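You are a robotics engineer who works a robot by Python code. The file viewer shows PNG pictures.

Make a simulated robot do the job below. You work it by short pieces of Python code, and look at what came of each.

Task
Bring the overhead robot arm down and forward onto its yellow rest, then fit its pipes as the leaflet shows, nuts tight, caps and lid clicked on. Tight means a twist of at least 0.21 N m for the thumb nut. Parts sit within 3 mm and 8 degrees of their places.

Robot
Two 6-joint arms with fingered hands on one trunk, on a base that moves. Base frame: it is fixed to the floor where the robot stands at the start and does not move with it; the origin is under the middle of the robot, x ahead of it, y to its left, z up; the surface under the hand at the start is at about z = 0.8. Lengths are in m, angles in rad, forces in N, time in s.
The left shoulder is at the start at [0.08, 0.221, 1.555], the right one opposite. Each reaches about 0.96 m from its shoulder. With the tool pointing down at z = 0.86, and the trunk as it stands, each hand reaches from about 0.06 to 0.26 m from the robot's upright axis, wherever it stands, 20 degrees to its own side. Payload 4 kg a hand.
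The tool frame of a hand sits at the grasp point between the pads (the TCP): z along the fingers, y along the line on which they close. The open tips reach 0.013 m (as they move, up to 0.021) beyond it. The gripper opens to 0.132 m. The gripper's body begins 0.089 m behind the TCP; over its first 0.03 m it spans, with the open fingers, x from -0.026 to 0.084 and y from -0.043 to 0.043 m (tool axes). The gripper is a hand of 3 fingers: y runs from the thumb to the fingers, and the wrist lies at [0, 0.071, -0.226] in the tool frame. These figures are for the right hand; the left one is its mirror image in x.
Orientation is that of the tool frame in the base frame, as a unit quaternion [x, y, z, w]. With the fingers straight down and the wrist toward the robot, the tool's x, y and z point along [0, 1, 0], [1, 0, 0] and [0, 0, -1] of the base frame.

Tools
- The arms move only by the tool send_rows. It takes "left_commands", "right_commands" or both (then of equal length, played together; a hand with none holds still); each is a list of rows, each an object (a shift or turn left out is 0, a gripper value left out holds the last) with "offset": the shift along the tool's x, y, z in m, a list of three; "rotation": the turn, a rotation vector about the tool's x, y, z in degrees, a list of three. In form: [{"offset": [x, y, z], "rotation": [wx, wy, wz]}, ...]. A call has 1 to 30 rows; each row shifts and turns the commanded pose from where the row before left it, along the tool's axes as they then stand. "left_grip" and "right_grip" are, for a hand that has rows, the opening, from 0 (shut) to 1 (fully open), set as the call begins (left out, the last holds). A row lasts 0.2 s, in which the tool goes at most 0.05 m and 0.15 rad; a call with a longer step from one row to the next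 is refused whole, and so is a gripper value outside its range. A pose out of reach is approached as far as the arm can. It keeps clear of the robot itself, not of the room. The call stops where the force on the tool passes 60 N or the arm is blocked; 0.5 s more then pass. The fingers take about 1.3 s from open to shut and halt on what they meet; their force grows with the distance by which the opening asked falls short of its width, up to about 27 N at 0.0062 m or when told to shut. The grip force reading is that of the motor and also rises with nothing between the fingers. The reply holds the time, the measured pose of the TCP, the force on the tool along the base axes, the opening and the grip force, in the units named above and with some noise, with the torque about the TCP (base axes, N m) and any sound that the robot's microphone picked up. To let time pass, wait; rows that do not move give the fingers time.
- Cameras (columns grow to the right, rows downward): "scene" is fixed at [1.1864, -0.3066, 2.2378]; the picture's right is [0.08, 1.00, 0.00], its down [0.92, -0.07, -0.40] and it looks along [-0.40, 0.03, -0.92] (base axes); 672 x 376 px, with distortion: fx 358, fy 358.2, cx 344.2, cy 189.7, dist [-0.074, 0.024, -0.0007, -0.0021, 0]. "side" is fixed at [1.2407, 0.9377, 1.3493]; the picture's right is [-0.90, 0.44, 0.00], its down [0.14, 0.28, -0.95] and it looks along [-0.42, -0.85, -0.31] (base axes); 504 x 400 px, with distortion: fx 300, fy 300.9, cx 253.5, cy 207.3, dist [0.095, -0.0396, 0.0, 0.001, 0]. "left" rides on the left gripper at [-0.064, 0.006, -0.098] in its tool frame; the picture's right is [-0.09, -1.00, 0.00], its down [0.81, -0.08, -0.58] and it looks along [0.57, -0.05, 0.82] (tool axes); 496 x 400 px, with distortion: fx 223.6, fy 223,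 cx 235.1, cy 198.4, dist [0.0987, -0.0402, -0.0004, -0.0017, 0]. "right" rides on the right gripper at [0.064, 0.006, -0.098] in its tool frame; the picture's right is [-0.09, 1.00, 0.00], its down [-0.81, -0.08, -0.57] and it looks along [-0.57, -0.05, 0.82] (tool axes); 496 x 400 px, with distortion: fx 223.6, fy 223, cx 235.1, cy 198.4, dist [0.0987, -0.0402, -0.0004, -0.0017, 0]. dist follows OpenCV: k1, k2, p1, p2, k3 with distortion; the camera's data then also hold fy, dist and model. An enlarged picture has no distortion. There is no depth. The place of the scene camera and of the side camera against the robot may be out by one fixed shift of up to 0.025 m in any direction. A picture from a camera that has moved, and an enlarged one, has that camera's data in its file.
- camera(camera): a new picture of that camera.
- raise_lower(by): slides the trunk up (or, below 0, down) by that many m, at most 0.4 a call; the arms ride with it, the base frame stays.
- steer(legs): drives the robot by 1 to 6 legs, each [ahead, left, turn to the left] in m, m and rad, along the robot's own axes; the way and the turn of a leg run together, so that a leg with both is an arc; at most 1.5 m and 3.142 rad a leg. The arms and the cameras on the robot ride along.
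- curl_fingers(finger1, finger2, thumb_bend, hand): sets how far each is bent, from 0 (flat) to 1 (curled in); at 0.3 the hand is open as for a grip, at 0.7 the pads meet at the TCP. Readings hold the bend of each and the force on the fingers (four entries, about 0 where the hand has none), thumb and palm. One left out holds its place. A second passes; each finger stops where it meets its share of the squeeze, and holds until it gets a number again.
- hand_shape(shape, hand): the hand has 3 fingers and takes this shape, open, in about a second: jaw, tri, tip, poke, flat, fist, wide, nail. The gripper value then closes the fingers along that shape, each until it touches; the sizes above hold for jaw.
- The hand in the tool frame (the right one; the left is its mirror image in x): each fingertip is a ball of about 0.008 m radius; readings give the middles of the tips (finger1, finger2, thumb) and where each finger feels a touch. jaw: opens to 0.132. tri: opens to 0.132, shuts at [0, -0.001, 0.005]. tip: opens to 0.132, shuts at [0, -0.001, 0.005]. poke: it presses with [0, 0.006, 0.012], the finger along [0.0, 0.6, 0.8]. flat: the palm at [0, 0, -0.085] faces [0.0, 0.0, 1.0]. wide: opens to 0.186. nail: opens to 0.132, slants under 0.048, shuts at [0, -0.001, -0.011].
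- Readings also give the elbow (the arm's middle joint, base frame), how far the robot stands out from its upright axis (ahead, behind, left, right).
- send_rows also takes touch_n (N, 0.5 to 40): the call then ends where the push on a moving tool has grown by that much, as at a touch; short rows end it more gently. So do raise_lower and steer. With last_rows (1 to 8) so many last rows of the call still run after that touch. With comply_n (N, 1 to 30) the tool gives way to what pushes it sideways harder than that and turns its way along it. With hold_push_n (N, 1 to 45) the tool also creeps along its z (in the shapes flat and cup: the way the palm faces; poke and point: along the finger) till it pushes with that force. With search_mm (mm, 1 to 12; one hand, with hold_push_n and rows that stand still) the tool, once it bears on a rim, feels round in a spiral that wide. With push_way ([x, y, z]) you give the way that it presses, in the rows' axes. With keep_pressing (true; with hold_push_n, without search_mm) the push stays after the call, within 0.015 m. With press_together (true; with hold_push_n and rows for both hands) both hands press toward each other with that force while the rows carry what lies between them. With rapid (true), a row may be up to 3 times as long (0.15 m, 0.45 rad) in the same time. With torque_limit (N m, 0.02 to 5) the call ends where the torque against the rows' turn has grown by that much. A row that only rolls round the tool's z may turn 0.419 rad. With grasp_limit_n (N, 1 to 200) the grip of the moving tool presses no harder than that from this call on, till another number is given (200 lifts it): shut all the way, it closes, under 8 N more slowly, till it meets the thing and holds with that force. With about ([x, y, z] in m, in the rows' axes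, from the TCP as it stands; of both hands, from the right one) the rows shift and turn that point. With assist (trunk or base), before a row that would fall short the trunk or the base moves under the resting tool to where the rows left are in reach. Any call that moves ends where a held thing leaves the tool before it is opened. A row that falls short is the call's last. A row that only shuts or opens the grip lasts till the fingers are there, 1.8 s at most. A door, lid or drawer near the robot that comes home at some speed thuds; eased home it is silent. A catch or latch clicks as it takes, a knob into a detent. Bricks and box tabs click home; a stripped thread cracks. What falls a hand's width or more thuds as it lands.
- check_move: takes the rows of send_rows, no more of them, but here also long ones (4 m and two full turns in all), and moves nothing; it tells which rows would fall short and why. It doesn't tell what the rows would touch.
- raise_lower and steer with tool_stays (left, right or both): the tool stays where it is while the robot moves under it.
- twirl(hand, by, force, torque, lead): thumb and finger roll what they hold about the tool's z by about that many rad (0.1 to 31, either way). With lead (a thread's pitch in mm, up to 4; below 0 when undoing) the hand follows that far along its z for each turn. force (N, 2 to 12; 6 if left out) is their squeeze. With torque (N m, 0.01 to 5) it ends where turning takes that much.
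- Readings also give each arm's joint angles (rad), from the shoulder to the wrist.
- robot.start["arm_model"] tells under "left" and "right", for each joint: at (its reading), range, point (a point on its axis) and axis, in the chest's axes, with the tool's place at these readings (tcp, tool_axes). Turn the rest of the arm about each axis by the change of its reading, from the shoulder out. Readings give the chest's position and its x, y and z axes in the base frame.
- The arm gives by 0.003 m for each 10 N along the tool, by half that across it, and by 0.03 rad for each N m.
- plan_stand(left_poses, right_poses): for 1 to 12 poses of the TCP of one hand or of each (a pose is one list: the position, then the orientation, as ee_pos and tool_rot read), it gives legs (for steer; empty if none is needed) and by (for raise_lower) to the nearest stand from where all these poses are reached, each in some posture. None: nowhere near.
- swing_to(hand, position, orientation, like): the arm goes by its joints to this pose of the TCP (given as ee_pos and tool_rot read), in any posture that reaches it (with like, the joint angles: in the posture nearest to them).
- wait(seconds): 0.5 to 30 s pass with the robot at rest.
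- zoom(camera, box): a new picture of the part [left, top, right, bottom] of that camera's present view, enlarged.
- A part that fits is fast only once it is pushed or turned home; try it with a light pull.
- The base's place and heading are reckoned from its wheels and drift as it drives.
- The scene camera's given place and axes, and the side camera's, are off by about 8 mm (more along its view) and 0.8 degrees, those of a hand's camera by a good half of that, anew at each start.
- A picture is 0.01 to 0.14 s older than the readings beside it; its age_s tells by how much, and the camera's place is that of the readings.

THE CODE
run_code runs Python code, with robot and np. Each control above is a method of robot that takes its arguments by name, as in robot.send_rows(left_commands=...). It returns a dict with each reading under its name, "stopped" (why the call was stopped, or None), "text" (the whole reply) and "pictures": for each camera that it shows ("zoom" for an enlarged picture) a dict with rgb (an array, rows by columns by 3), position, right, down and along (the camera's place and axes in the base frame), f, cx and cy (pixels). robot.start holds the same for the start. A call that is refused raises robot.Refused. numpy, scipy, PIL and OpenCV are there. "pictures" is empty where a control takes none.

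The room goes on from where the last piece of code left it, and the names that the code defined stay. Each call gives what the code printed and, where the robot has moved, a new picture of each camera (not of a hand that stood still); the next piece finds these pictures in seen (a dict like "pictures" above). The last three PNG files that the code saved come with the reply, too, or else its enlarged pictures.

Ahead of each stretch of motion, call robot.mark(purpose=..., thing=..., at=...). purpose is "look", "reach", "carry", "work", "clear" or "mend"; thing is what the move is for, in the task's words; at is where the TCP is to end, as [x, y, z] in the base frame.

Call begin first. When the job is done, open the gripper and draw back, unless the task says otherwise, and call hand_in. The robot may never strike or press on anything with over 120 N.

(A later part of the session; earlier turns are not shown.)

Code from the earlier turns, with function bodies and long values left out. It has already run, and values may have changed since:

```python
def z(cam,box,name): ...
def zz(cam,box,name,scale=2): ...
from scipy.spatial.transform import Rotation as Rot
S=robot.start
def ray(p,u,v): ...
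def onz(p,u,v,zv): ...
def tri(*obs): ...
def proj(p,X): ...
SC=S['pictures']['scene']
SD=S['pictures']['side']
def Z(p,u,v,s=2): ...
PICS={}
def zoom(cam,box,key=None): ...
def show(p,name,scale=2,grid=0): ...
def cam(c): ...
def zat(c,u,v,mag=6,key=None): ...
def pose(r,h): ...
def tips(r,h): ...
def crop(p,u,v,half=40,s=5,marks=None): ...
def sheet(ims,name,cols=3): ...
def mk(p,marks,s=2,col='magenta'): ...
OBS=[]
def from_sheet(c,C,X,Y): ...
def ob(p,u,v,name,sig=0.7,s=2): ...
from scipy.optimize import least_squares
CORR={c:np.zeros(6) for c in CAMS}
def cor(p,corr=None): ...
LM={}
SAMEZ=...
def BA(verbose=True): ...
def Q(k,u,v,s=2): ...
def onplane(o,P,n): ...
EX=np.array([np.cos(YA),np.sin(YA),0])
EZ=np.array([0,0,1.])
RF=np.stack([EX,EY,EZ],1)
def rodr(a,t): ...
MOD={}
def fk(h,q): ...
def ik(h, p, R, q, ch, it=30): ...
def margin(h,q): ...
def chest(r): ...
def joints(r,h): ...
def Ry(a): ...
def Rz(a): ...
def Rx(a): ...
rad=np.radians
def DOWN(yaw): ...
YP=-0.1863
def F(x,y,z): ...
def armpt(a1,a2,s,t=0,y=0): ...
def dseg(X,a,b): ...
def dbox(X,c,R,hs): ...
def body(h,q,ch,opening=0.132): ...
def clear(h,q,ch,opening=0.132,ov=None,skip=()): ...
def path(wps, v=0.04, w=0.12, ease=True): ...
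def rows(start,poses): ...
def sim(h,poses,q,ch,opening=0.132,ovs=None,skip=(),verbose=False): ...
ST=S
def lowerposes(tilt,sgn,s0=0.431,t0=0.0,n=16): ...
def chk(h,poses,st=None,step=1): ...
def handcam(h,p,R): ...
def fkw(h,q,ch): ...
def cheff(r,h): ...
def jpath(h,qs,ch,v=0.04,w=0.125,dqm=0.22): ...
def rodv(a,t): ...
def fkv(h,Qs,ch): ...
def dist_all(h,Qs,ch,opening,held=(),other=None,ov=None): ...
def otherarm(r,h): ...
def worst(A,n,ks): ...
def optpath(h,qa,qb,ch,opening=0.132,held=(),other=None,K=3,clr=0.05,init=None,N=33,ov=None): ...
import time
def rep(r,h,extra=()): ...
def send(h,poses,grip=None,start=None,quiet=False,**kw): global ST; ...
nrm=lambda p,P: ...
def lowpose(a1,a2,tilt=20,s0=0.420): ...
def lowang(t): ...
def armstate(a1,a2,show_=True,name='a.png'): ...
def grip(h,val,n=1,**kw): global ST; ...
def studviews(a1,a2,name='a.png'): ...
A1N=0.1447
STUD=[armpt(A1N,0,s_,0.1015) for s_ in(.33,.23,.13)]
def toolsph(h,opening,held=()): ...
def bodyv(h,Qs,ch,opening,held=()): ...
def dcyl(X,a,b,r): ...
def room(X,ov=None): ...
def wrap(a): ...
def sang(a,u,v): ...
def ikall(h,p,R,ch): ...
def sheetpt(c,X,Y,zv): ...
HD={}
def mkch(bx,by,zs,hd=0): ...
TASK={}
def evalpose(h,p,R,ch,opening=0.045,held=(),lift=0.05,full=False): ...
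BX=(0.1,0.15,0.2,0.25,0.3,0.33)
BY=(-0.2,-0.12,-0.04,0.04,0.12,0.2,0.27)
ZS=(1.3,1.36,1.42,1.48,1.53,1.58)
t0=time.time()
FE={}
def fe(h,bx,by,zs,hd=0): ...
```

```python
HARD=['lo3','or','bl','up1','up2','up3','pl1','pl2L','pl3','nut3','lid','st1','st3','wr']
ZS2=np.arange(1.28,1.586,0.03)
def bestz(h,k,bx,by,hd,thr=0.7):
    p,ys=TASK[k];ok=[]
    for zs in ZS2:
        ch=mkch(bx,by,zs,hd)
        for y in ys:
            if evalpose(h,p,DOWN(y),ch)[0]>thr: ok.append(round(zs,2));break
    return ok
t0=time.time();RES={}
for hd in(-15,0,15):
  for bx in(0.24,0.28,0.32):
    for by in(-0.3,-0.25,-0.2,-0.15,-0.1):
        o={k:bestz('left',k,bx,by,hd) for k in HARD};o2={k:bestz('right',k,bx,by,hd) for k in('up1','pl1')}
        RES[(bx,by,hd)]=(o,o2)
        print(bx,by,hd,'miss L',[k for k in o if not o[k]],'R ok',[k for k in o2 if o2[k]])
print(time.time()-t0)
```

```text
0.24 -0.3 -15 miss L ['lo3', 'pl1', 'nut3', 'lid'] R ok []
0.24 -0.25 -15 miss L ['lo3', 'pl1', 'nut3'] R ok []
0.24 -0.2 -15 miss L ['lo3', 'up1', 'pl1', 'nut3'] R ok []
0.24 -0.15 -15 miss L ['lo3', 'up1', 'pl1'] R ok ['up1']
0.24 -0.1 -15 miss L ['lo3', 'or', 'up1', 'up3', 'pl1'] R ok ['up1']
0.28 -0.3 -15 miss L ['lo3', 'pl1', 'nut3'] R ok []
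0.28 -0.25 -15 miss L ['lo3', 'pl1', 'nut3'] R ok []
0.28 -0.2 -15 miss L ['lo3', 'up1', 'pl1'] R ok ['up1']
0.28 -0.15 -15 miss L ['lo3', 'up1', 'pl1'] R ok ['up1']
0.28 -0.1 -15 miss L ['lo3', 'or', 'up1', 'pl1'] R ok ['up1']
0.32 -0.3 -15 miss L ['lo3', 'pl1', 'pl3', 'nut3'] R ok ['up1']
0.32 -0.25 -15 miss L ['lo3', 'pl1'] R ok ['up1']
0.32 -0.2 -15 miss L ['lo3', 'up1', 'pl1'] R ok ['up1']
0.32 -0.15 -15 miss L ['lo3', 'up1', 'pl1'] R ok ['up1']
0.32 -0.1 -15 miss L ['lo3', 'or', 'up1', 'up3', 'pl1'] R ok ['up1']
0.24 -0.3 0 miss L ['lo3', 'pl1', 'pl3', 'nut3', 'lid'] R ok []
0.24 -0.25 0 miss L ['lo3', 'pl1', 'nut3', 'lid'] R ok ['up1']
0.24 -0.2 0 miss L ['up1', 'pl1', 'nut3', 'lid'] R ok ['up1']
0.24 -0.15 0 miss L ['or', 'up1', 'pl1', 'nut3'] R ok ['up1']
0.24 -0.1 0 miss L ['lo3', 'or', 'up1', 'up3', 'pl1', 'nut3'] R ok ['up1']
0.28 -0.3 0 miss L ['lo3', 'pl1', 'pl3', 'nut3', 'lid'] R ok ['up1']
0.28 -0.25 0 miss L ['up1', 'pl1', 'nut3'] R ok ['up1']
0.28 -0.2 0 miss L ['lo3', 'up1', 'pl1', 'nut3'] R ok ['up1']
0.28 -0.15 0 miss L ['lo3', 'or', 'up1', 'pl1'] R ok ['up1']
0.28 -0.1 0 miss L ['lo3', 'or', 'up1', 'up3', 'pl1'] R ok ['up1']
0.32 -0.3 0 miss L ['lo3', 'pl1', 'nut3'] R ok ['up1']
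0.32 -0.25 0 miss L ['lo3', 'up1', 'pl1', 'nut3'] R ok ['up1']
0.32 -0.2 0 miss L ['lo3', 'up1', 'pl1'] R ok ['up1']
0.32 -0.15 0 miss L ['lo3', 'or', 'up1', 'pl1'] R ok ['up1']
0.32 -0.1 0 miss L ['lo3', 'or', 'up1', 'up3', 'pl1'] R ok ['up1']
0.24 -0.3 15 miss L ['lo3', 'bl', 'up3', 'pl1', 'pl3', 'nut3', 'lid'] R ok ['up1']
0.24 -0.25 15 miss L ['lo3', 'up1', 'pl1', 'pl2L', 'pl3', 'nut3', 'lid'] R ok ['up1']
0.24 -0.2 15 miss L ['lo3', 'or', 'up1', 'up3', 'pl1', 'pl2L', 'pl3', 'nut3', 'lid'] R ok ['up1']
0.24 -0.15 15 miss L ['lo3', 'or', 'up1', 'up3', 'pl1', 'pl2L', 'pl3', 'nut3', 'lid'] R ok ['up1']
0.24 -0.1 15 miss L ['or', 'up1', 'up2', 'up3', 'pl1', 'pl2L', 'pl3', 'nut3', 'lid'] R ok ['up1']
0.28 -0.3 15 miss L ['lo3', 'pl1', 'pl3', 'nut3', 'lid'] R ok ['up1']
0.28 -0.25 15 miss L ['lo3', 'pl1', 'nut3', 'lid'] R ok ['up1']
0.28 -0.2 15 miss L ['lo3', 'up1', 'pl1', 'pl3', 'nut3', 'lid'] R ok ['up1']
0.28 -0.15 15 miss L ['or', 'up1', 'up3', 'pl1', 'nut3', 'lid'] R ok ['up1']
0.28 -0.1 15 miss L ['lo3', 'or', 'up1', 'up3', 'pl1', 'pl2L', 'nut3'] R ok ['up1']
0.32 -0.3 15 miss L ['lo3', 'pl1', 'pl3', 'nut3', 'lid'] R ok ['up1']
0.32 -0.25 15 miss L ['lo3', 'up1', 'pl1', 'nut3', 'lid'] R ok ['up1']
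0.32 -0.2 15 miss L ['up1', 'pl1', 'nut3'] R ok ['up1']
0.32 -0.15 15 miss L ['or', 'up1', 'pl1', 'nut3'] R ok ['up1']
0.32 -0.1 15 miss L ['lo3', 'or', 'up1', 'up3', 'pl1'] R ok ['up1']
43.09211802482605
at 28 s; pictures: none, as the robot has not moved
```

```python
def detail(h,k,bx,by,hd,ys=None,zss=np.arange(1.26,1.588,0.0125),tilts=((0,0),),p=None,lift=0.04,opening=0.045):
    p=TASK[k][0] if p is None else p;out=[]
    for y in ys or TASK[k][1]:
        b=None
        for zs in zss:
            for tx,ty in tilts:
                e=evalpose(h,p,DOWN(y)@Rx(rad(tx))@Ry(rad(ty)),mkch(bx,by,zs,hd),opening=opening,lift=lift)
                if e[1] is not None and(b is None or e[0]>b[0]):b=(round(e[0],2),round(y),round(zs,3),tx,ty,e[1].round(2),e[2],round(e[3],2),round(e[4],2))
        if b:out.append(b)
    return sorted(out,key=lambda b:-b[0])
for stand in[(0.3,-0.2,0),(0.31,-0.24,-12),(0.27,-0.2,0)]:
    print(stand)
    for h,k in[('left','lo3'),('left','up1'),('right','up1'),('left','pl1'),('right','pl1'),('left','nut3')]:
        ys=[HD[k]+90,HD[k]-90,HD[k],HD[k]-180] if k in HD else None
        for b in detail(h,k,*stand,ys)[:3]:print('  ',h,k,b)
```

```text
]), (0.039, 0, 'fore', 'leaflet'), np.float64(0.29), np.float64(0.74))
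   left lo3 (np.float64(0.91), 67, np.float64(1.585), 0, 0, array([ 0.77,  0.27,  0.82,  0.26, -1.74,  0.36]), (0.028, 0, 'fore', 'leaflet'), np.float64(0.11), np.float64(0.61))
   left lo3 (np.float64(-0.98), 247, np.float64(1.585), 0, 0, array([ 0.58, -0.11,  1.28, -0.62, -0.66, -2.15]), (-0.02, 0, 'fore', 'leaflet'), np.float64(0.74), np.float64(1.07))
   left up1 (np.float64(1.08), 65, np.float64(1.585), 0, 0, array([ 0.24,  0.02,  1.15,  0.53, -1.64,  0.8 ]), (0.022, 0, 'fore', 'leaflet'), np.float64(0.26), np.float64(0.94))
   left up1 (np.float64(0.81), -115, np.float64(1.585), 0, 0, array([-0.17, -0.16,  1.33, -0.77, -1.1 , -1.5 ]), (0.016, 0, 'fore', 'leaflet'), np.float64(0.82), np.float64(1.12))
   left up1 (np.float64(0.59), -25, np.float64(1.585), 0, 0, array([-0.03,  0.09,  1.06, -0.26, -1.8 , -0.37]), (0.043, 0, 'fore', 'leaflet'), np.float64(0.07), np.float64(0.85))
   right up1 (np.float64(1.96), -25, np.float64(1.435), 0, 0, array([-0.86,  0.58,  0.8 ,  0.67, -1.6 ,  1.24]), (0.048, 1, 'elbow', 'stud'), np.float64(0.29), np.float64(0.59))
   right up1 (np.float64(1.29), -115, np.float64(1.547), 0, 0, array([-0.96,  0.42,  0.7 ,  0.26, -0.45,  2.77]), (0.063, 0, 'wrist', 'leaflet'), np.float64(0.15), np.float64(0.49))
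   right up1 (np.float64(0.64), 155, np.float64(1.422), 0, 0, array([-1.12,  0.48,  1.  , -0.7 , -1.49, -1.53]), (0.013, 1, 'wrist', 'leaflet'), np.float64(0.42), np.float64(0.79))
   left pl1 (np.float64(0.44), -41, np.float64(1.585), 0, 0, array([-0.49, -0.47,  1.55, -0.14, -1.77, -0.19]), (0.009, 0, 'palm', 'leaflet'), np.float64(0.13), np.float64(1.34))
   left pl1 (np.float64(0.24), 229, np.float64(1.585), 0, 0, array([-1.18, -0.61,  1.61, -0.62, -1.41, -0.87]), (0.005, 0, 'palm', 'leaflet'), np.float64(0.48), np.float64(1.4))
   right pl1 (np.float64(0.23), 229, np.float64(1.585), 0, 0, array([-1.48,  0.08,  1.08, -0.65, -0.66, -2.1 ]), (0.005, 0, 'palm', 'leaflet'), np.float64(0.39), np.float64(0.87))
   right pl1 (np.float64(0.03), 139, np.float64(1.485), 0, 0, array([-1.52,  0.25,  1.16, -0.56, -1.84, -0.95]), (0.001, 0, 'finger', 'leaflet'), np.float64(0.06), np.float64(0.95))
   right pl1 (np.float64(-0.0), -41, np.float64(1.472), 0, 0, array([-1.23,  0.04,  1.47,  0.68, -1.29,  1.81]), (-0.0, 1, 'cam', 'leaflet'), np.float64(0.62), np.float64(1.26))
   left nut3 (np.float64(0.7), -120, np.float64(1.26), 0, 0, array([ 0.63,  1.06,  0.42, -0.36, -0.86, -2.57]), (0.033, 1, 'upper', 'leaflet'), np.float64(0.36), np.float64(0.21))
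   left nut3 (np.float64(0.44), -150, np.float64(1.272), 0, 0, array([ 0.68,  1.03,  0.44,  0.14, -0.78,  2.92]), (0.026, 1, 'elbow', 'leaflet'), np.float64(0.05), np.float64(0.23))
(0.31, -0.24, -12)
   left lo3 (np.float64(2.43), -23, np.float64(1.585), 0, 0, array([ 0.95,  0.15,  0.98, -0.63, -1.49, -0.97]), (0.049, 0, 'fore', 'leaflet'), np.float64(0.4), np.float64(0.77))
   left lo3 (np.float64(0.71), 67, np.float64(1.585), 0, 0, array([ 1.17,  0.31,  0.75,  0.14, -1.75,  0.19]), (0.042, 0, 'fore', 'leaflet'), np.float64(0.09), np.float64(0.54))
   left lo3 (np.float64(-0.51), 247, np.float64(1.585), 0, 0, array([ 1.07, -0.12,  1.29, -0.4 , -0.53, -2.55]), (-0.01, 0, 'fore', 'leaflet'), np.float64(0.37), np.float64(1.08))
   left up1 (np.float64(1.25), 65, np.float64(1.585), 0, 0, array([ 0.68, -0.07,  1.24,  0.41, -1.74,  0.62]), (0.029, 0, 'fore', 'leaflet'), np.float64(0.15), np.float64(1.03))
   left up1 (np.float64(1.09), -115, np.float64(1.585), 0, 0, array([ 0.28, -0.3 ,  1.45, -0.78, -0.94, -1.65]), (0.022, 1, 'elbow', 'column'), np.float64(0.8), np.float64(1.24))
   left up1 (np.float64(0.99), -25, np.float64(1.585), 0, 0, array([ 0.37, -0.06,  1.23, -0.37, -1.77, -0.55]), (0.053, 0, 'fore', 'leaflet'), np.float64(0.12), np.float64(1.02))
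   right up1 (np.float64(1.38), -25, np.float64(1.36), 0, 0, array([-1.08,  0.8 ,  0.62,  0.67, -1.63,  1.27]), (0.032, 1, 'elbow', 'stud'), np.float64(0.26), np.float64(0.41))
   right up1 (np.float64(1.12), -115, np.float64(1.497), 0, 0, array([-1.17,  0.61,  0.55,  0.25, -0.48,  2.78]), (0.062, 0, 'wrist', 'leaflet'), np.float64(0.14), np.float64(0.34))
   right up1 (np.float64(0.64), 155, np.float64(1.372), 0, 0, array([-1.31,  0.7 ,  0.78, -0.7 , -1.47, -1.55]), (0.013, 0, 'fore', 'leaflet'), np.float64(0.43), np.float64(0.57))
   left pl1 (np.float64(0.34), -41, np.float64(1.585), 0, 0, array([ 0.07, -0.62,  1.62, -0.35, -1.61, -0.47]), (0.007, 1, 'elbow', 'column'), np.float64(0.3), np.float64(1.41))
   left pl1 (np.float64(-0.37), 139, np.float64(1.535), 0, 0, array([-1.01, -1.03,  1.82, -1.13, -0.36, -1.63]), (-0.007, 1, 'cam', 'leaflet'), np.float64(0.04), np.float64(1.61))
   right pl1 (np.float64(0.23), 229, np.float64(1.585), 0, 0, array([-1.61,  0.26,  0.83, -0.66, -0.57, -2.13]), (0.005, 0, 'palm', 'leaflet'), np.float64(0.26), np.float64(0.62))
   right pl1 (np.float64(0.03), 139, np.float64(1.447), 0, 0, array([-1.66,  0.4 ,  1.06, -0.59, -1.84, -1.03]), (0.001, 0, 'finger', 'leaflet'), np.float64(0.06), np.float64(0.85))
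   right pl1 (np.float64(-0.0), -41, np.float64(1.435), 0, 0, array([-1.4 ,  0.2 ,  1.38,  0.67, -1.37,  1.83]), (-0.0, 1, 'cam', 'leaflet'), np.float64(0.47), np.float64(1.17))
   left nut3 (np.float64(1.02), -150, np.float64(1.26), 0, 0, array([ 1.01,  1.01,  0.52,  0.23, -0.86,  2.78]), (0.041, 1, 'upper', 'leaflet'), np.float64(0.19), np.float64(0.31))
   left nut3 (np.float64(0.99), -120, np.float64(1.26), 0, 0, array([ 0.95,  1.02,  0.51, -0.26, -0.86, -2.74]), (0.046, 1, 'upper', 'leaflet'), np.float64(0.22), np.float64(0.3))
(0.27, -0.2, 0)
   left lo3 (np.float64(2.02), -23, np.float64(1.585), 0, 0, array([ 0.5 ,  0.27,  0.82, -0.53, -1.57, -0.76]), (0.042, 0, 'fore', 'leaflet'), np.float64(0.3), np.float64(0.61))
   left lo3 (np.float64(1.25), 67, np.float64(1.585), 0, 0, array([ 0.72,  0.36,  0.67,  0.28, -1.68,  0.38]), (0.032, 0, 'fore', 'leaflet'), np.float64(0.15), np.float64(0.46))
   left up1 (np.float64(1.18), 65, np.float64(1.585), 0, 0, array([ 0.22,  0.1 ,  1.04,  0.54, -1.61,  0.81]), (0.024, 0, 'fore', 'leaflet'), np.float64(0.27), np.float64(0.83))
   left up1 (np.float64(0.86), -115, np.float64(1.585), 0, 0, array([-0.15, -0.08,  1.25, -0.77, -1.09, -1.51]), (0.017, 0, 'fore', 'leaflet'), np.float64(0.82), np.float64(1.04))
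   left up1 (np.float64(0.74), -25, np.float64(1.585), 0, 0, array([-0.03,  0.19,  0.93, -0.26, -1.77, -0.37]), (0.048, 0, 'fore', 'leaflet'), np.float64(0.09), np.float64(0.72))
   right up1 (np.float64(1.78), -25, np.float64(1.41), 0, 0, array([-0.82,  0.64,  0.77,  0.66, -1.65,  1.23]), (0.036, 1, 'elbow', 'stud'), np.float64(0.25), np.float64(0.56))
   right up1 (np.float64(1.75), -115, np.float64(1.522), 0, 0, array([-0.92,  0.44,  0.76,  0.29, -0.53,  2.72]), (0.063, 0, 'wrist', 'leaflet'), np.float64(0.21), np.float64(0.55))
   right up1 (np.float64(0.59), 155, np.float64(1.485), 0, 0, array([-1.07,  0.67,  0.49, -0.75, -1.21, -1.35]), (0.012, 0, 'fore', 'leaflet'), np.float64(0.64), np.float64(0.28))
   left pl1 (np.float64(0.44), -41, np.float64(1.585), 0, 0, array([-0.41, -0.4 ,  1.52, -0.19, -1.79, -0.27]), (0.009, 0, 'palm', 'leaflet'), np.float64(0.11), np.float64(1.31))
   left pl1 (np.float64(0.24), 229, np.float64(1.585), 0, 0, array([-0.9 , -0.57,  1.6 , -0.72, -1.28, -1.07]), (0.005, 0, 'palm', 'leaflet'), np.float64(0.52), np.float64(1.39))
   right pl1 (np.float64(0.23), 229, np.float64(1.585), 0, 0, array([-1.4 ,  0.09,  1.06, -0.61, -0.61, -2.2 ]), (0.005, 0, 'palm', 'leaflet'), np.float64(0.47), np.float64(0.85))
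   right pl1 (np.float64(0.03), 139, np.float64(1.472), 0, 0, array([-1.45,  0.25,  1.2 , -0.59, -1.84, -1.03]), (0.001, 0, 'finger', 'leaflet'), np.float64(0.07), np.float64(0.99))
   right pl1 (np.float64(-0.0), -41, np.float64(1.435), 0, 0, array([-1.16,  0.06,  1.55,  0.67, -1.42,  1.83]), (-0.0, 1, 'cam', 'leaflet'), np.float64(0.5), np.float64(1.34))
at 28 s; pictures: none, as the robot has not moved
```

```python
def hv(a): return np.array([np.cos(rad(a)),np.sin(rad(a)),0])
TASK['orA']=(np.r_[(LM['or']-0.05*hv(HD['or']))[:2],0.815],[HD['or']+90,HD['or']-90])
TASK['orB']=(np.r_[(LM['or']+0.05*hv(HD['or']))[:2],0.815],[HD['or']+90,HD['or']-90])
TASK['blA']=(np.r_[(LM['bl']+0.05*hv(HD['bl']))[:2],0.815],[HD['bl']+90,HD['bl']-90])
TASK['blB']=(np.r_[(LM['bl']-0.05*hv(HD['bl']))[:2],0.815],[HD['bl']+90,HD['bl']-90])
for n,x in(('pp1',0.552),('pp2',0.652)):
    TASK[n+'-']=(F(x,YP,0.992),[-93.35]);TASK[n+'+']=(F(x,YP,0.992),[86.65])
for i in range(3):
    TASK['st%d'%(i+1)]=(np.r_[STUD[i][:2],0.985],[176.65]);TASK['st%dF'%(i+1)]=(np.r_[STUD[i][:2],0.985],[-3.35]);TASK['st%d-'%(i+1)]=(np.r_[STUD[i][:2],1.015],[-93.35])
ZS3=np.r_[np.arange(1.24,1.58,0.02),1.585]
def zrange(h,k,stand,thr=0.6):
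    p,ys=TASK[k];o=[]
    for y in ys:
        ok=[zs for zs in ZS3 if evalpose(h,p,DOWN(y),mkch(stand[0],stand[1],zs,stand[2]),lift=0.08 if k[:2] in('st','pp','wr') else 0.04)[0]>thr]
        if ok:o.append((round(float(wrap(rad(y))*180/np.pi)),round(float(min(ok)),2),round(float(max(ok)),2)))
    return o
for stand in[(0.3,-0.22,-10),(0.3,-0.2,-3.35)]:
    print(stand)
    for k in TASK:
        if k in('or','bl','pl1','pl2'):continue
        o=zrange('left',k,stand)
        print('  ',k,o if len(o)<4 else (min(x[1] for x in o),max(x[2] for x in o),[x[0] for x in o]))
```

```text
(0.3, -0.22, -10)
   lo1 [(-132, 1.38, 1.58), (48, 1.52, 1.58)]
   lo2 [(-110, 1.56, 1.58), (70, 1.56, 1.58)]
   lo3 [(67, 1.58, 1.58)]
   up1 [(-25, 1.58, 1.58)]
   up2 [(-154, 1.24, 1.58)]
   up3 [(174, 1.5, 1.58)]
   pl3 [(-108, 1.48, 1.52)]
   pl2L [(86, 1.3, 1.52)]
   nut1 (1.32, 1.58, [-180, -150, -120, -60, 30, 60, 150])
   nut2 (1.38, 1.58, [-180, -150, -120, -90, -60, -30, 90, 120, 150])
   nut3 [(-150, 1.24, 1.28), (-120, 1.24, 1.28)]
   cap2 (1.28, 1.58, [-180, 60, 90, 120])
   cap3 (1.52, 1.58, [-120, -90, -60, -30, 0, 30, 60, 90, 120, 150])
   lid (1.28, 1.46, [-180, -150, -120, -90, -60, -30, 120, 150])
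   st1 [(177, 1.52, 1.58)]
   st2 [(177, 1.5, 1.58)]
   st3 [(177, 1.42, 1.58)]
   wr (1.56, 1.58, [0, 30, 60, 90])
   orA [(-177, 1.54, 1.58)]
   orB [(-177, 1.54, 1.58)]
   blA [(-96, 1.52, 1.58), (84, 1.5, 1.5)]
   blB [(-96, 1.48, 1.54)]
   pp1- []
   pp1+ [(87, 1.54, 1.58)]
   pp2- []
   pp2+ [(87, 1.46, 1.58)]
   st1F []
   st1- []
   st2F []
   st2- []
   st3F []
   st3- []
(0.3, -0.2, -3.35)
   lo1 [(-132, 1.4, 1.58), (48, 1.5, 1.58)]
   lo2 [(-110, 1.56, 1.58), (70, 1.54, 1.58)]
   lo3 [(67, 1.58, 1.58)]
   up1 []
   up2 [(-154, 1.48, 1.58)]
   up3 [(174, 1.5, 1.56)]
   pl3 [(-108, 1.5, 1.54)]
   pl2L [(86, 1.28, 1.48)]
   nut1 (1.3, 1.58, [-180, -150, -120, -60, 30, 60, 150])
   nut2 (1.38, 1.56, [-180, -150, -120, -90, -60, 90, 120, 150])
   nut3 [(-180, 1.24, 1.24), (-120, 1.26, 1.28)]
   cap2 (1.3, 1.58, [-180, 60, 90, 120])
   cap3 (1.5, 1.58, [-120, -90, -60, -30, 0, 60, 90, 120, 150])
   lid (1.28, 1.46, [-180, -120, -90, -60, -30, 120, 150])
   st1 [(177, 1.5, 1.58)]
   st2 [(177, 1.44, 1.58)]
   st3 [(177, 1.4, 1.58)]
   wr [(30, 1.52, 1.58), (60, 1.54, 1.58), (120, 1.54, 1.58)]
   orA []
   orB [(-177, 1.54, 1.58)]
   blA [(-96, 1.52, 1.58), (84, 1.5, 1.5)]
   blB [(-96, 1.48, 1.52)]
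   pp1- []
   pp1+ [(87, 1.5, 1.58)]
   pp2- []
   pp2+ [(87, 1.44, 1.58)]
   st1F []
   st1- []
   st2F []
   st2- []
   st3F []
   st3- []
at 28 s; pictures: none, as the robot has not moved
```

```python
CR=[('lo3',[67]),('up1',[-24.6]),('up3',[-5.5]),('up3',[174.5]),('pl3',[-108.5]),('pl2L',[86]),('nut3',[-150,-135,-120]),('blA',[84]),('orB',[182.7]),('orA',[2.7]),('st1',[176.65]),('pp1+',[86.65]),('wr',[30,60,90])]
zfine=np.r_[np.arange(1.22,1.58,0.012),1.586]
print([c[0] for c in CR])
for hd in(-3.35,-10,-17):
  for by in(-0.17,-0.21,-0.25):
    for gap in(0.04,):
        # base x such that the column keeps this gap to the table edge
        cs=[Rz(rad(hd))@np.array([-0.066,sy*0.125,0]) for sy in(1,-1)]
        bx=min((0.305-gap-c@EX-by*EX[1])/EX[0] for c in cs)
        o=[]
        for k,ys in CR:
            d=detail('left',k,bx,by,hd,ys,zss=zfine,lift=0.07 if k[:2] in('st','pp','wr') else 0.025)
            o.append('%.1f@%.2f'%(d[0][0],d[0][2]) if d else '--')
        print(round(bx,3),by,hd,' '.join(o))
```

```text
['lo3', 'up1', 'up3', 'up3', 'pl3', 'pl2L', 'nut3', 'blA', 'orB', 'orA', 'st1', 'pp1+', 'wr']
0.322 -0.17 -3.35 1.1@1.59 0.8@1.59 -- 2.1@1.54 2.0@1.54 1.0@1.33 1.7@1.32 1.5@1.53 2.1@1.58 0.8@1.56 1.8@1.59 2.3@1.56 3.1@1.59
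0.319 -0.21 -3.35 1.1@1.59 1.0@1.59 -- 2.4@1.53 1.8@1.52 1.0@1.33 1.5@1.27 1.2@1.51 2.4@1.57 0.9@1.54 1.8@1.59 2.3@1.58 2.4@1.59
0.317 -0.25 -3.35 1.4@1.59 1.3@1.59 -- 2.4@1.52 1.7@1.48 1.0@1.35 0.8@1.22 0.7@1.47 2.5@1.57 0.7@1.53 1.8@1.59 2.1@1.59 1.8@1.59
0.307 -0.17 -10 1.0@1.59 0.8@1.59 -- 2.2@1.54 1.9@1.53 1.0@1.33 1.8@1.32 1.5@1.53 2.2@1.58 1.0@1.56 1.8@1.59 2.3@1.57 2.9@1.59
0.304 -0.21 -10 1.1@1.59 1.1@1.59 -- 2.5@1.53 2.0@1.51 1.0@1.34 1.5@1.27 1.2@1.51 2.4@1.57 0.8@1.56 1.8@1.59 2.3@1.59 2.2@1.59
0.302 -0.25 -10 1.4@1.59 1.4@1.59 -- 2.5@1.52 1.6@1.47 1.0@1.35 0.8@1.22 0.7@1.47 2.5@1.57 0.9@1.54 1.8@1.59 1.9@1.59 1.6@1.59
0.29 -0.17 -17 0.9@1.59 0.9@1.59 -- 2.5@1.53 2.0@1.53 1.0@1.33 1.8@1.30 1.3@1.53 2.3@1.58 0.9@1.57 1.8@1.59 2.3@1.58 2.6@1.59
0.288 -0.21 -17 1.1@1.59 1.2@1.59 -- 2.6@1.53 1.9@1.50 1.0@1.35 1.5@1.26 0.9@1.50 2.5@1.57 1.1@1.56 1.8@1.59 2.0@1.59 1.9@1.59
0.286 -0.25 -17 1.3@1.58 1.6@1.59 -- 2.5@1.52 1.6@1.47 1.0@1.36 -- 0.6@1.47 2.5@1.57 1.0@1.54 1.8@1.59 1.7@1.59 1.4@1.59
at 28 s; pictures: none, as the robot has not moved
```

```python
STAND=(0.315,-0.21,-3.35)
def lerpch(t,zs): return mkch(0.002+(STAND[0]-0.002)*t,STAND[1]*t,zs,STAND[2]*t)
# left arm poses at the studs, to keep the parked right arm away from them
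chT=mkch(STAND[0],STAND[1],1.586,STAND[2]);LQ=[]
for k,y in[('st1',176.65),('st3',176.65),('pp1+',86.65),('wr',60)]:LQ.append(evalpose('left',TASK[k][0],DOWN(y),chT)[1])
XL,rL,_,_,_=bodyv('left',np.array(LQ),chT,0.08);OL=(XL.reshape(-1,3),np.tile(rL,len(LQ)))
chR=cheff(ST,'right');qR=joints(ST,'right');pR,RR=pose(ST,'right')
back=(pR-0.075*EX+0.035*EZ,RR);qb,_=ik('right',*back,qR,chR)
rng=np.random.default_rng(0);lo_,hi_=MOD['right']['rng'].T
Qc=rng.uniform([-0.6,-0.9,1.6,-2,-1.7,-1],[1.3,0.6,2.4,0.5,-0.4,1.5],(6000,6))
sc=np.full(len(Qc),9.)
for chx,oth in[(lerpch(0,1.555),None),(lerpch(.5,1.555),None),(chT,OL),(mkch(STAND[0],STAND[1],1.26,STAND[2]),None)]:
    for i in range(0,len(Qc),500):
        A,_,ks,_,_=dist_all('right',Qc[i:i+500],chx,0.09,other=oth);A[:,:,ks.index('column')]+=0.03
        if oth is not None:A[:,:3,ks.index('otherarm')]=1
        sc[i:i+500]=np.minimum(sc[i:i+500],A.min((1,2)))
x,R,_,_=fkv('right',Qc,chR);cost=np.linalg.norm(x-back[0],axis=1)+0.15*np.abs(Qc-qb).sum(1)
for i in np.argsort(np.where(sc>0.065,cost,9))[:5]:print(Qc[i],round(sc[i],3),round(cost[i],2),x[i],R[i][:,2])
# left hand: pose that rides along during the drive and ends above the first lower half
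for k,y in[('lo1',-132.5),('lo2',-109.5),('lo3',67)]:print(k,evalpose('left',TASK[k][0],DOWN(y),chT,lift=0.04))
```

```text
[ 1.0619  0.4766  1.6724 -0.7641 -1.6994 -0.0038] 0.088 1.39 [ 0.2636 -0.8712  1.2878] [-0.125  -0.9683 -0.2163]
[ 1.0475  0.3649  1.7161 -1.1584 -1.5315  1.1408] 0.067 1.39 [ 0.1474 -0.799   1.3626] [-0.7293 -0.5893  0.3477]
[ 0.9938  0.3622  1.645  -1.4475 -1.2956  0.3549] 0.066 1.4 [ 0.2609 -0.8444  1.3929] [-0.1457 -0.8707  0.4697]
[ 1.0493  0.3729  1.7132 -0.096  -1.54    0.8239] 0.068 1.43 [ 0.3309 -0.8299  1.2047] [-0.0973 -0.9174 -0.3859]
[ 1.0359  0.4812  1.9874 -0.9922 -1.6537  0.1616] 0.089 1.43 [ 0.2093 -0.8225  1.4683] [-0.3127 -0.924   0.2201]
lo1 (np.float64(2.5062183383595027), array([-0.3057,  0.057 ,  1.0957, -0.7802, -1.0156, -1.5678]), (0.05, 0, 'wrist', 'stud'), np.float64(0.8902729824839146), np.float64(0.8856521462066791))
lo2 (np.float64(1.5049701120819734), array([ 0.2055, -0.0299,  1.1954, -0.7709, -0.9543, -1.6646]), (0.03, 0, 'fore', 'leaflet'), np.float64(0.9554343741197244), np.float64(0.9854307280882706))
lo3 (np.float64(0.7295165825218016), array([ 0.9003,  0.2396,  0.8561,  0.2115, -1.7625,  0.2963]), (0.03, 0, 'fore', 'leaflet'), np.float64(0.08754198990261619), np.float64(0.6460888635910127))
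at 28 s; pictures: none, as the robot has not moved
```

```python
CASES=[(lerpch(0,1.555),None),(lerpch(.35,1.555),None),(lerpch(.7,1.555),None),(chT,OL),(mkch(STAND[0],STAND[1],1.26,STAND[2]),None)]
def parkres(q,thr=0.06):
    r=[]
    for chx,oth in CASES:
        A,n,ks,x,_=dist_all('right',q[None],chx,0.09,other=oth);A[:,:,ks.index('column')]+=0.02
        if oth is not None:A[:,:3,ks.index('otherarm')]=1
        r+=list(np.maximum(thr-A[0].min(0),0)*100)
    x=fkv('right',q[None],chR)[0][0]
    return np.r_[r,np.maximum(0.2-margin('right',q),0)*10,(q-qb)*0.2,(x-back[0])]
for q_ in([-0.1,-0.8,2.3,-1.4,-1.6,1.2],[-0.1,-0.8,2.3,-1.4,-1.6,-0.5],[0.7,0.3,1.9,-0.9,-1.6,0.3]):
    s=least_squares(parkres,np.array(q_));x,R,_,_=fkv('right',s.x[None],chR);print(s.x,round(s.cost,3),x[0],R[0][:,2],[worst(*dist_all('right',s.x[None],c_,0.09)[:3]) for c_,_ in CASES])
```

```text
[-0.679  -0.7434  2.3664 -1.4102 -1.79    0.6553] 0.065 [ 0.3382 -0.3174  1.2504] [ 0.8182 -0.5092  0.2669] [(0.111, 0, 'upper', 'column'), (0.111, 0, 'upper', 'column'), (0.111, 0, 'upper', 'column'), (0.06, 0, 'finger', 'post'), (0.06, 0, 'cam', 'table')]
[-1.2893 -0.8876  2.3824 -1.4908 -1.6992  0.678 ] 0.074 [ 0.335  -0.1744  1.2585] [0.937  0.1688 0.3058] [(0.114, 0, 'wrist', 'column'), (0.114, 0, 'wrist', 'column'), (0.114, 0, 'wrist', 'column'), (0.061, 0, 'finger', 'ovbase'), (0.059, 0, 'wrist', 'table')]
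[-0.679  -0.7434  2.3664 -1.4102 -1.79    0.6553] 0.065 [ 0.3382 -0.3174  1.2504] [ 0.8182 -0.5092  0.2669] [(0.111, 0, 'upper', 'column'), (0.111, 0, 'upper', 'column'), (0.111, 0, 'upper', 'column'), (0.06, 0, 'finger', 'post'), (0.06, 0, 'cam', 'table')]
at 28 s; pictures: none, as the robot has not moved
```

```python
QPARK=np.array([-0.679,-0.7434,2.3664,-1.4102,-1.79,0.6553])
robot.mark(purpose='clear',thing='overhead robot arm',at=fkw('right',QPARK,chR)[0].tolist())
r=grip('right',0.68)
chR=cheff(ST,'right');qR=joints(ST,'right');pR,RR=pose(ST,'right')
q1_,_=ik('right',pR-0.02*EX+0.02*EZ,RR,qR,chR);q2_,_=ik('right',pR-0.04*EX+0.065*EZ,RR,qR,chR)
Qs,info=optpath('right',q2_,QPARK,chR,opening=0.09,clr=0.05);print(info)
P=jpath('right',np.vstack([qR,q1_,q2_,Qs[4:]]),chR);rr=sim('right',P,qR,chR,0.09,skip=[('finger','ovwr'),('finger','ovfore')]);print(rr)
if r['right_width']>0.08 and rr['clear'][0]>0.015:
    r=send('right',P)
sv=studviews(A1N,0.0)
```

```text
t 30.2 stop: None | right [ 0.4019 -0.2086  0.9306] F [-1.5, -0.8, 0.6] M [0.02, 0.02, 0.0] w 0.0901 gf 0.1 ('finger forces', [0.1, 0.0, 0.0, 0.0, 0.0, 0.1]) ('fingertips', [[0.0119, 0.0517, 0.0063], [-0.0118, 0.0523, 0.0061], [0.0001, -0.0539, 0.0043]]) | right joints allow a turn about the tool's z of: [2.443, -1.571]
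{'cost': np.float64(0.118), 'clear_mid': (0.055, 0, 'finger', 'ovwr'), 'clear': (0.024, 0, 'finger', 'ovwr'), 'margin': array([0.9088, 0.4022, 0.1992, 1.4521, 0.2171, 2.3467]), 'len': 0.281}
{'q': array([-0.679 , -0.7434,  2.3664, -1.4102, -1.79  ,  0.6553]), 'margin': array([0.9089, 0.4027, 0.1992, 1.4521, 0.2171, 2.3467]), 'err': np.float64(0.0), 'dq': np.float64(0.14), 'clear': (0.04467715761792808, 'palm', 'ovwr', 0), 'n': 12}
t 33.7 stop: None | right [ 0.3373 -0.3149  1.2521] F [0.3, 0.4, 1.3] M [0.03, 0.02, 0.0] w 0.0901 gf 0.1 | right joints allow a turn about the tool's z of: [1.396, -2.269]
   err [-0.5368  1.4091  0.8133] mm [-0.1198  0.2154 -0.046 ] deg; chest [0.0026, -0.0003, 1.5549]
at 34 s; pictures: scene, right, side, a.png
```

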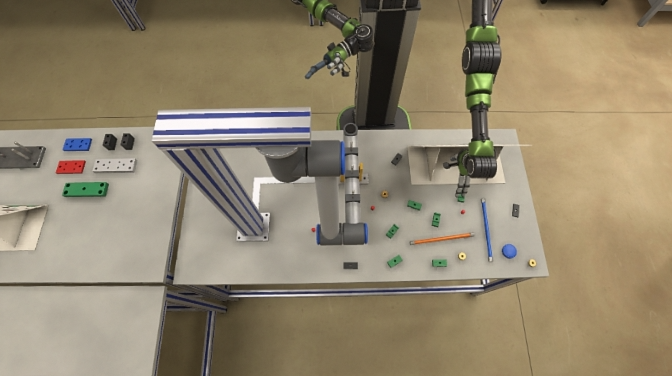

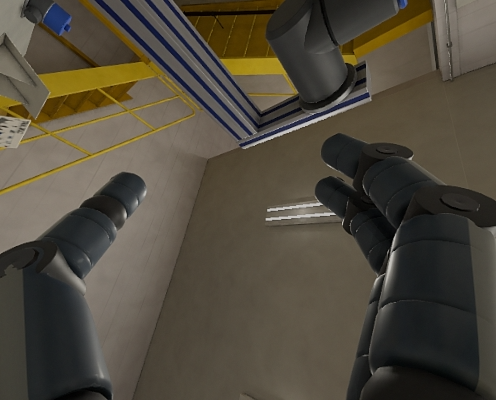

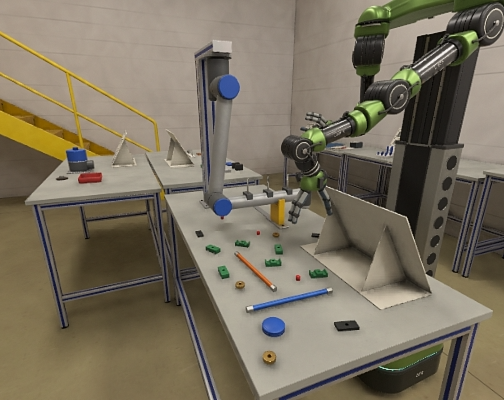

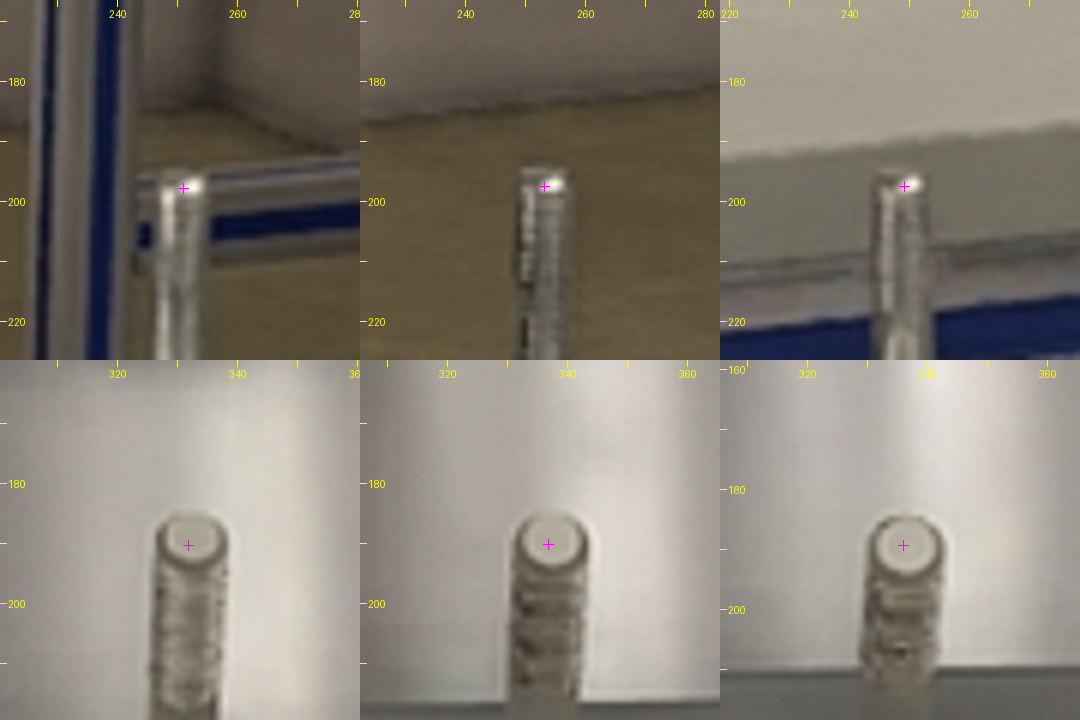

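```python
def tileob(tiles,X,Y,name,sig=0.6,half=30,s=6,cols=3):
    n=2*half*s;p,w=tiles[(Y//n)*cols+X//n]
    o=(p,(X%n+.5)/s-.5+int(w[0])-half,(Y%n+.5)/s-.5+int(w[1])-half,name,sig)
    if name:OBS.append(o)
    return (cor(p),o[1],o[2])
for X,Y,n in[(181,175,'T1'),(543,175,'T2'),(902,175,'T3'),(192,537,'T1'),(552,538,'T2'),(906,546,'T3')]:tileob(sv,X,Y,n)
SAMEZ.append(['T1','T2','T3']);s=BA();print([RF.T@LM[k] for k in('T1','T2','T3')])
def views(items,name='a.png',half=60,s=3,cols=4,mag=6):
    ims=[];out=[]
    for c,X in items:
        C=cor({'scene':SC,'side':SD}[c]) if c in('scene','side') else cor(cam(c))
        u=proj(C,X)[0];p=zat(c,*u,mag);w=proj(cor(p),X)[0];ims.append(crop(p,*w,half=half,s=s,marks=[w]));out.append((p,w))
    sheet(ims,name,cols);return out
WR=armpt(A1N,0,0.431,0.0396)
tv=views([('scene',WR),('side',WR),('scene',LM['pl2']),('scene',LM['T2']-[0,0,0.0635]),('side',LM['lid']),('side',LM['nut3']-[0,0,0.006]),('side',LM['lo3']-[0,0,0.008]),('side',LM['cap3']-[0,0,0.008])],half=80,s=3)
```

```text
scene cap3 [-1.044 -0.033]
rms 0.40507284954058725
{'scene': array([-0.0009, -0.0035,  0.0201, -0.0139,  0.0083,  0.0008]), 'side': array([ 0.0108,  0.011 , -0.0005, -0.0109,  0.0007,  0.0023]), 'left': array([ 0.0013, -0.0012, -0.0069,  0.0055, -0.0016,  0.004 ]), 'right': array([ 0.0017,  0.0048,  0.004 ,  0.0043,  0.0029, -0.0014])}
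[array([ 0.5019, -0.1861,  1.035 ]), array([ 0.602, -0.186,  1.035]), array([ 0.7023, -0.1861,  1.035 ])]
at 34 s; pictures: a.png
```

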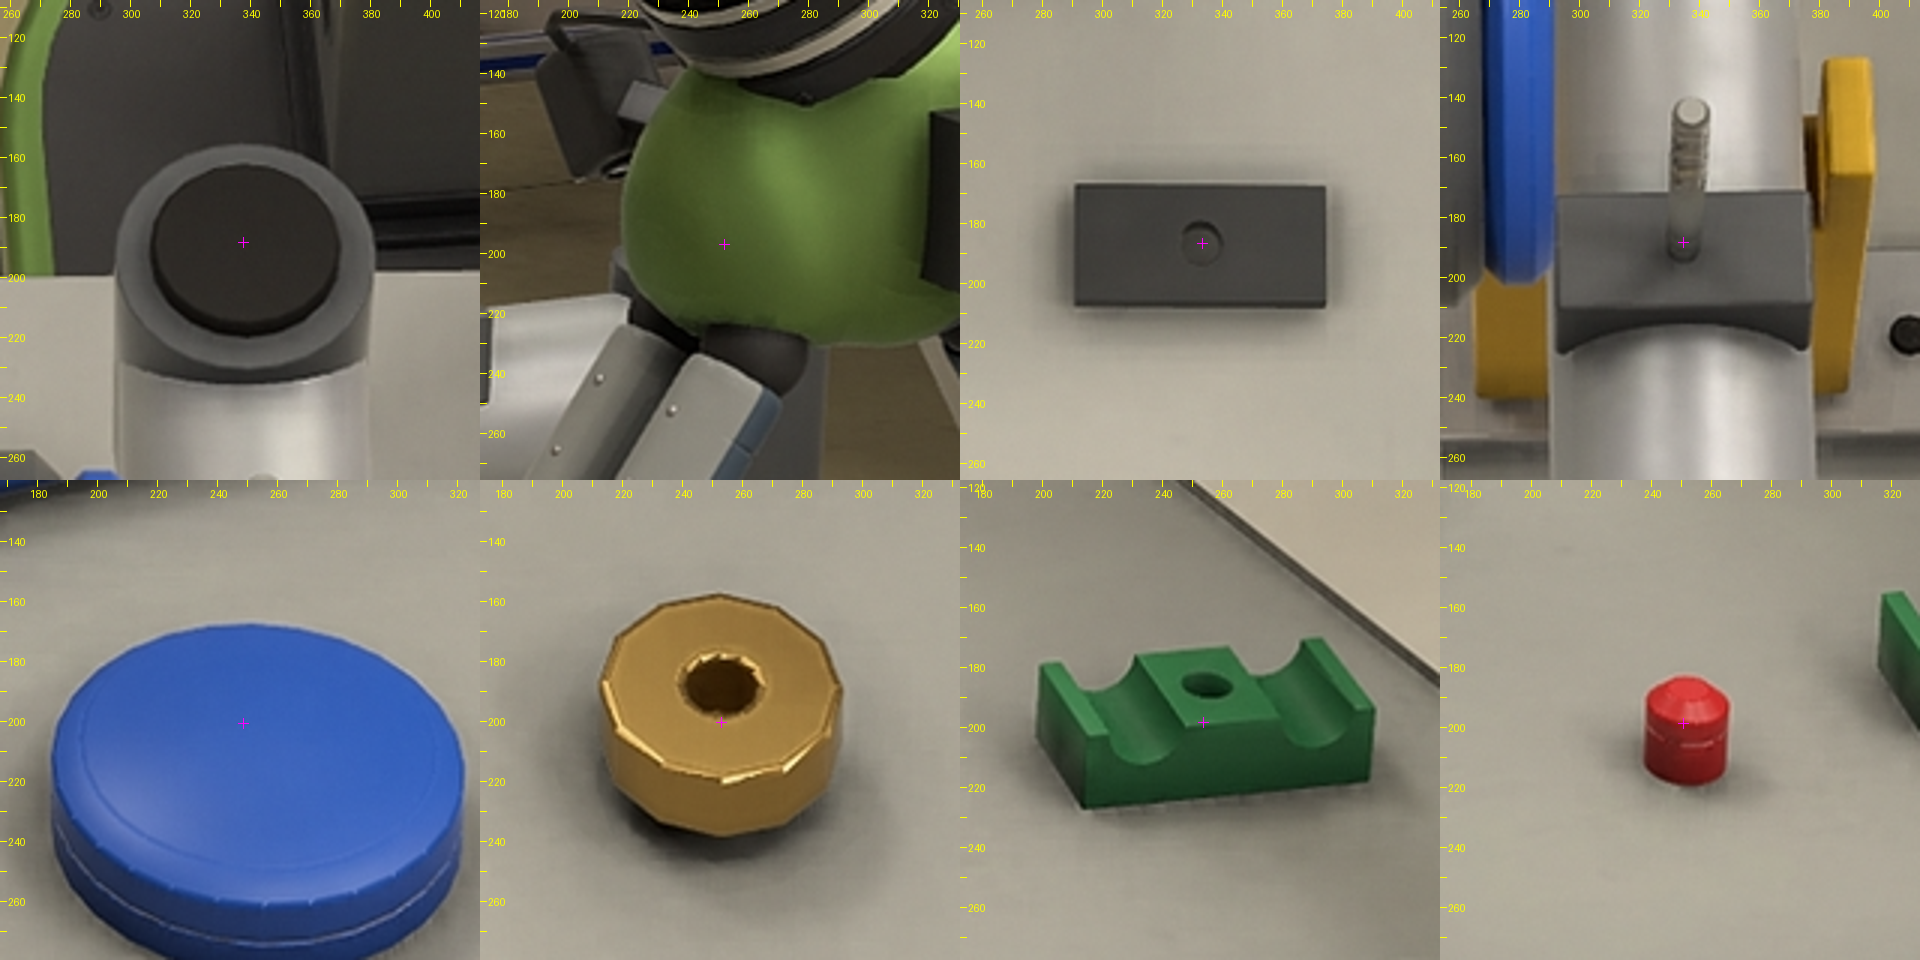

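```python
kw=dict(half=80,s=3,cols=4)
tileob(tv,1202,243,'pl2',**kw);tileob(tv,721,684,'nut3',**kw);tileob(tv,1208,685,'lo3',**kw)
e=onz(*tileob(tv,1326,186,None,**kw),0.809)-onz(*tileob(tv,1075,184,None,**kw),0.809);HD['pl2']=np.degrees(np.arctan2(e[1],e[0]))%180
e=onz(*tileob(tv,1375,708,None,**kw),0.817)-onz(*tileob(tv,1086,737,None,**kw),0.817);HD['lo3']=np.degrees(np.arctan2(e[1],e[0]))%180;print(HD)
BOSS=onz(*tileob(tv,246,244,None,**kw),0.9725);print(BOSS,RF.T@BOSS)
s=BA(False)
STN=0;ODO={0:np.zeros(3),1:np.zeros(3)};PIV=np.array([0.315,-0.21,0])
def o2w(p,R,stn=None,odo=None):
    d=(odo or ODO)[STN if stn is None else stn];Rr=Rz(d[2]);return Rr@(p-PIV)+PIV+[d[0],d[1],0],Rr@R
def pose(r,h): return o2w(np.array(r[h+'_ee_pos'],float),Rot.from_quat(r[h+'_tool_rot']).as_matrix(),r.get('stn',0 if r is S else STN))
def chest(r): return o2w(np.array(r['chest position'],float),np.array(r['chest axes'],float).T,r.get('stn',0 if r is S else STN))
def cheff(r,h):
    ch=chest(r);p,R=fkw(h,joints(r,h),ch);return (ch[0]+pose(r,h)[0]-p,ch[1])
def cor(p,corr=None,odo=None):
    x=(CORR if corr is None else corr)[p['cam']]
    R=np.stack([p['right'],p['down'],p['along']],1);U,_,Vt=np.linalg.svd(R);R=U@Vt;pos=np.array(p['position'],float)
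    if p['cam'] in('left','right'):pos,R=o2w(pos,R,p.get('stn',0),odo)
    q=dict(p);q['position']=pos+R@x[:3];q['right'],q['down'],q['along']=(R@Rot.from_rotvec(x[3:]).as_matrix()).T
    return q
def zoom(cam,box,key=None):
    p=robot.zoom(camera=cam,box=[int(v) for v in box])['pictures']['zoom'];p['cam']=cam;p['stn']=STN
    if key: PICS[key]=p
    return p
def cam(c):
    p=robot.camera(camera=c)['pictures'][c];p['cam']=c;p['stn']=STN;return p
# clearance along the drive
for t in np.linspace(0,1,6):
    c_=lerpch(t,1.586);print(t,[worst(*dist_all(h,joints(ST,h)[None],c_,ST[h+'_width'])[:3]) for h in('left','right')])
robot.mark(purpose='reach',thing='lower clamp half',at=[float(LM['lo1'][0]),float(LM['lo1'][1]),0.815])
ST=robot.raise_lower(by=0.031);rep(ST,'left');print(ST['chest position'],ST['trunk travel left (down, up)'])
ST=robot.steer(legs=[[0.317,-0.199,-0.0585]]);STN=1;rep(ST,'left');print(ST['robot x, y, heading'],ST['chest position'],ST['trunk travel left (down, up)'])
```

```text
{'lo1': np.float64(137.52111451967053), 'lo2': np.float64(160.43616398872865), 'up1': np.float64(65.36133970894103), 'up2': np.float64(116.31229184928775), 'up3': np.float64(84.4891499720098), 'pl1': np.float64(139.45156471901947), 'pl3': np.float64(161.505718359759), 'or': np.float64(92.67855125544325), 'bl': np.float64(173.9284309089589), 'lo3': np.float64(164.1613872104376), 'pl2': np.float64(85.06649682525259)}
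[ 0.3905 -0.2087  0.9725] [ 0.402  -0.1856  0.9725]
0.0 [(0.017, 0, 'finger', 'leaflet'), (0.112, 0, 'upper', 'column')]
0.2 [(0.078, 0, 'finger', 'leaflet'), (0.112, 0, 'upper', 'column')]
0.4 [(0.12, 0, 'upper', 'column'), (0.112, 0, 'upper', 'column')]
0.6000000000000001 [(0.12, 0, 'upper', 'column'), (0.112, 0, 'upper', 'column')]
0.8 [(0.12, 0, 'upper', 'column'), (0.087, 0, 'finger', 'ovbase')]
1.0 [(0.12, 0, 'upper', 'column'), (0.061, 0, 'finger', 'ovbase')]
t 34.9 stop: None | left [0.6411 0.1764 1.0167] F [0.2, 0.1, 0.7] M [0.04, -0.02, 0.0] w 0.1316 gf 0.0 | 
[0.0028, -0.0022, 1.5867] [-0.839, 0.001]
t 38.2 stop: None | left [ 0.9588 -0.0707  1.019 ] F [-0.8, 0.0, 0.3] M [-0.03, -0.02, 0.02] w 0.1316 gf 0.1 | 
[0.3079, -0.2113, -0.057] [0.3105, -0.2092, 1.5873] [-0.839, 0.001]
at 38 s; pictures: scene, right, left, side
```

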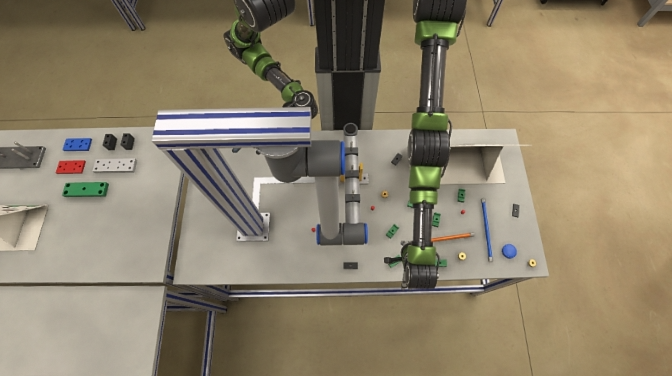

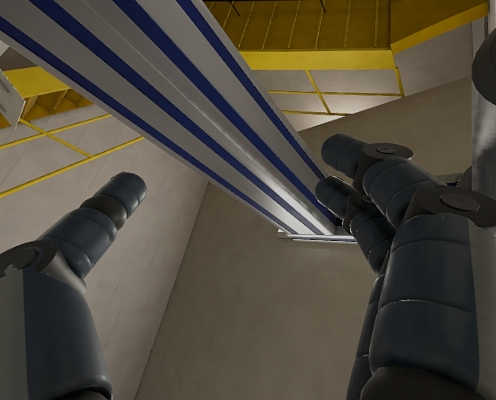

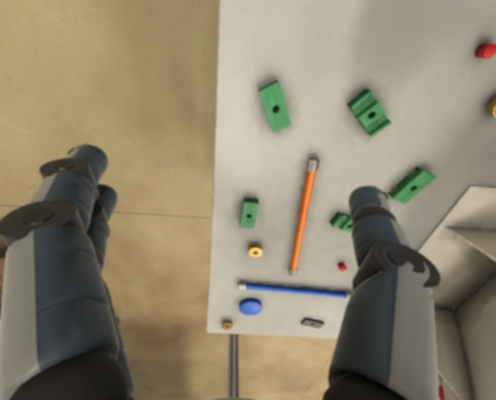

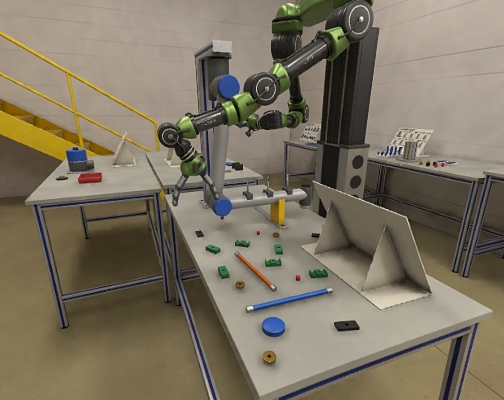

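```python
names=['up2','lo1','up1','up3','nut2','cap3','pl3','nut3','cap2']
tv=views([('left',LM[n]) for n in names],half=60,s=3,cols=5)
T=tips(ST,'left');p=zat('side',*proj(cor(SD),T).mean(0),6,'sdL1');i1=mk(p,proj(cor(p),T))
p=zat('scene',*proj(cor(SC),T).mean(0),6,'scL1');i2=mk(p,proj(cor(p),T));sheet([i1,i2],'b.png',1)
```

```text
at 38 s; pictures: a.png, b.png
```

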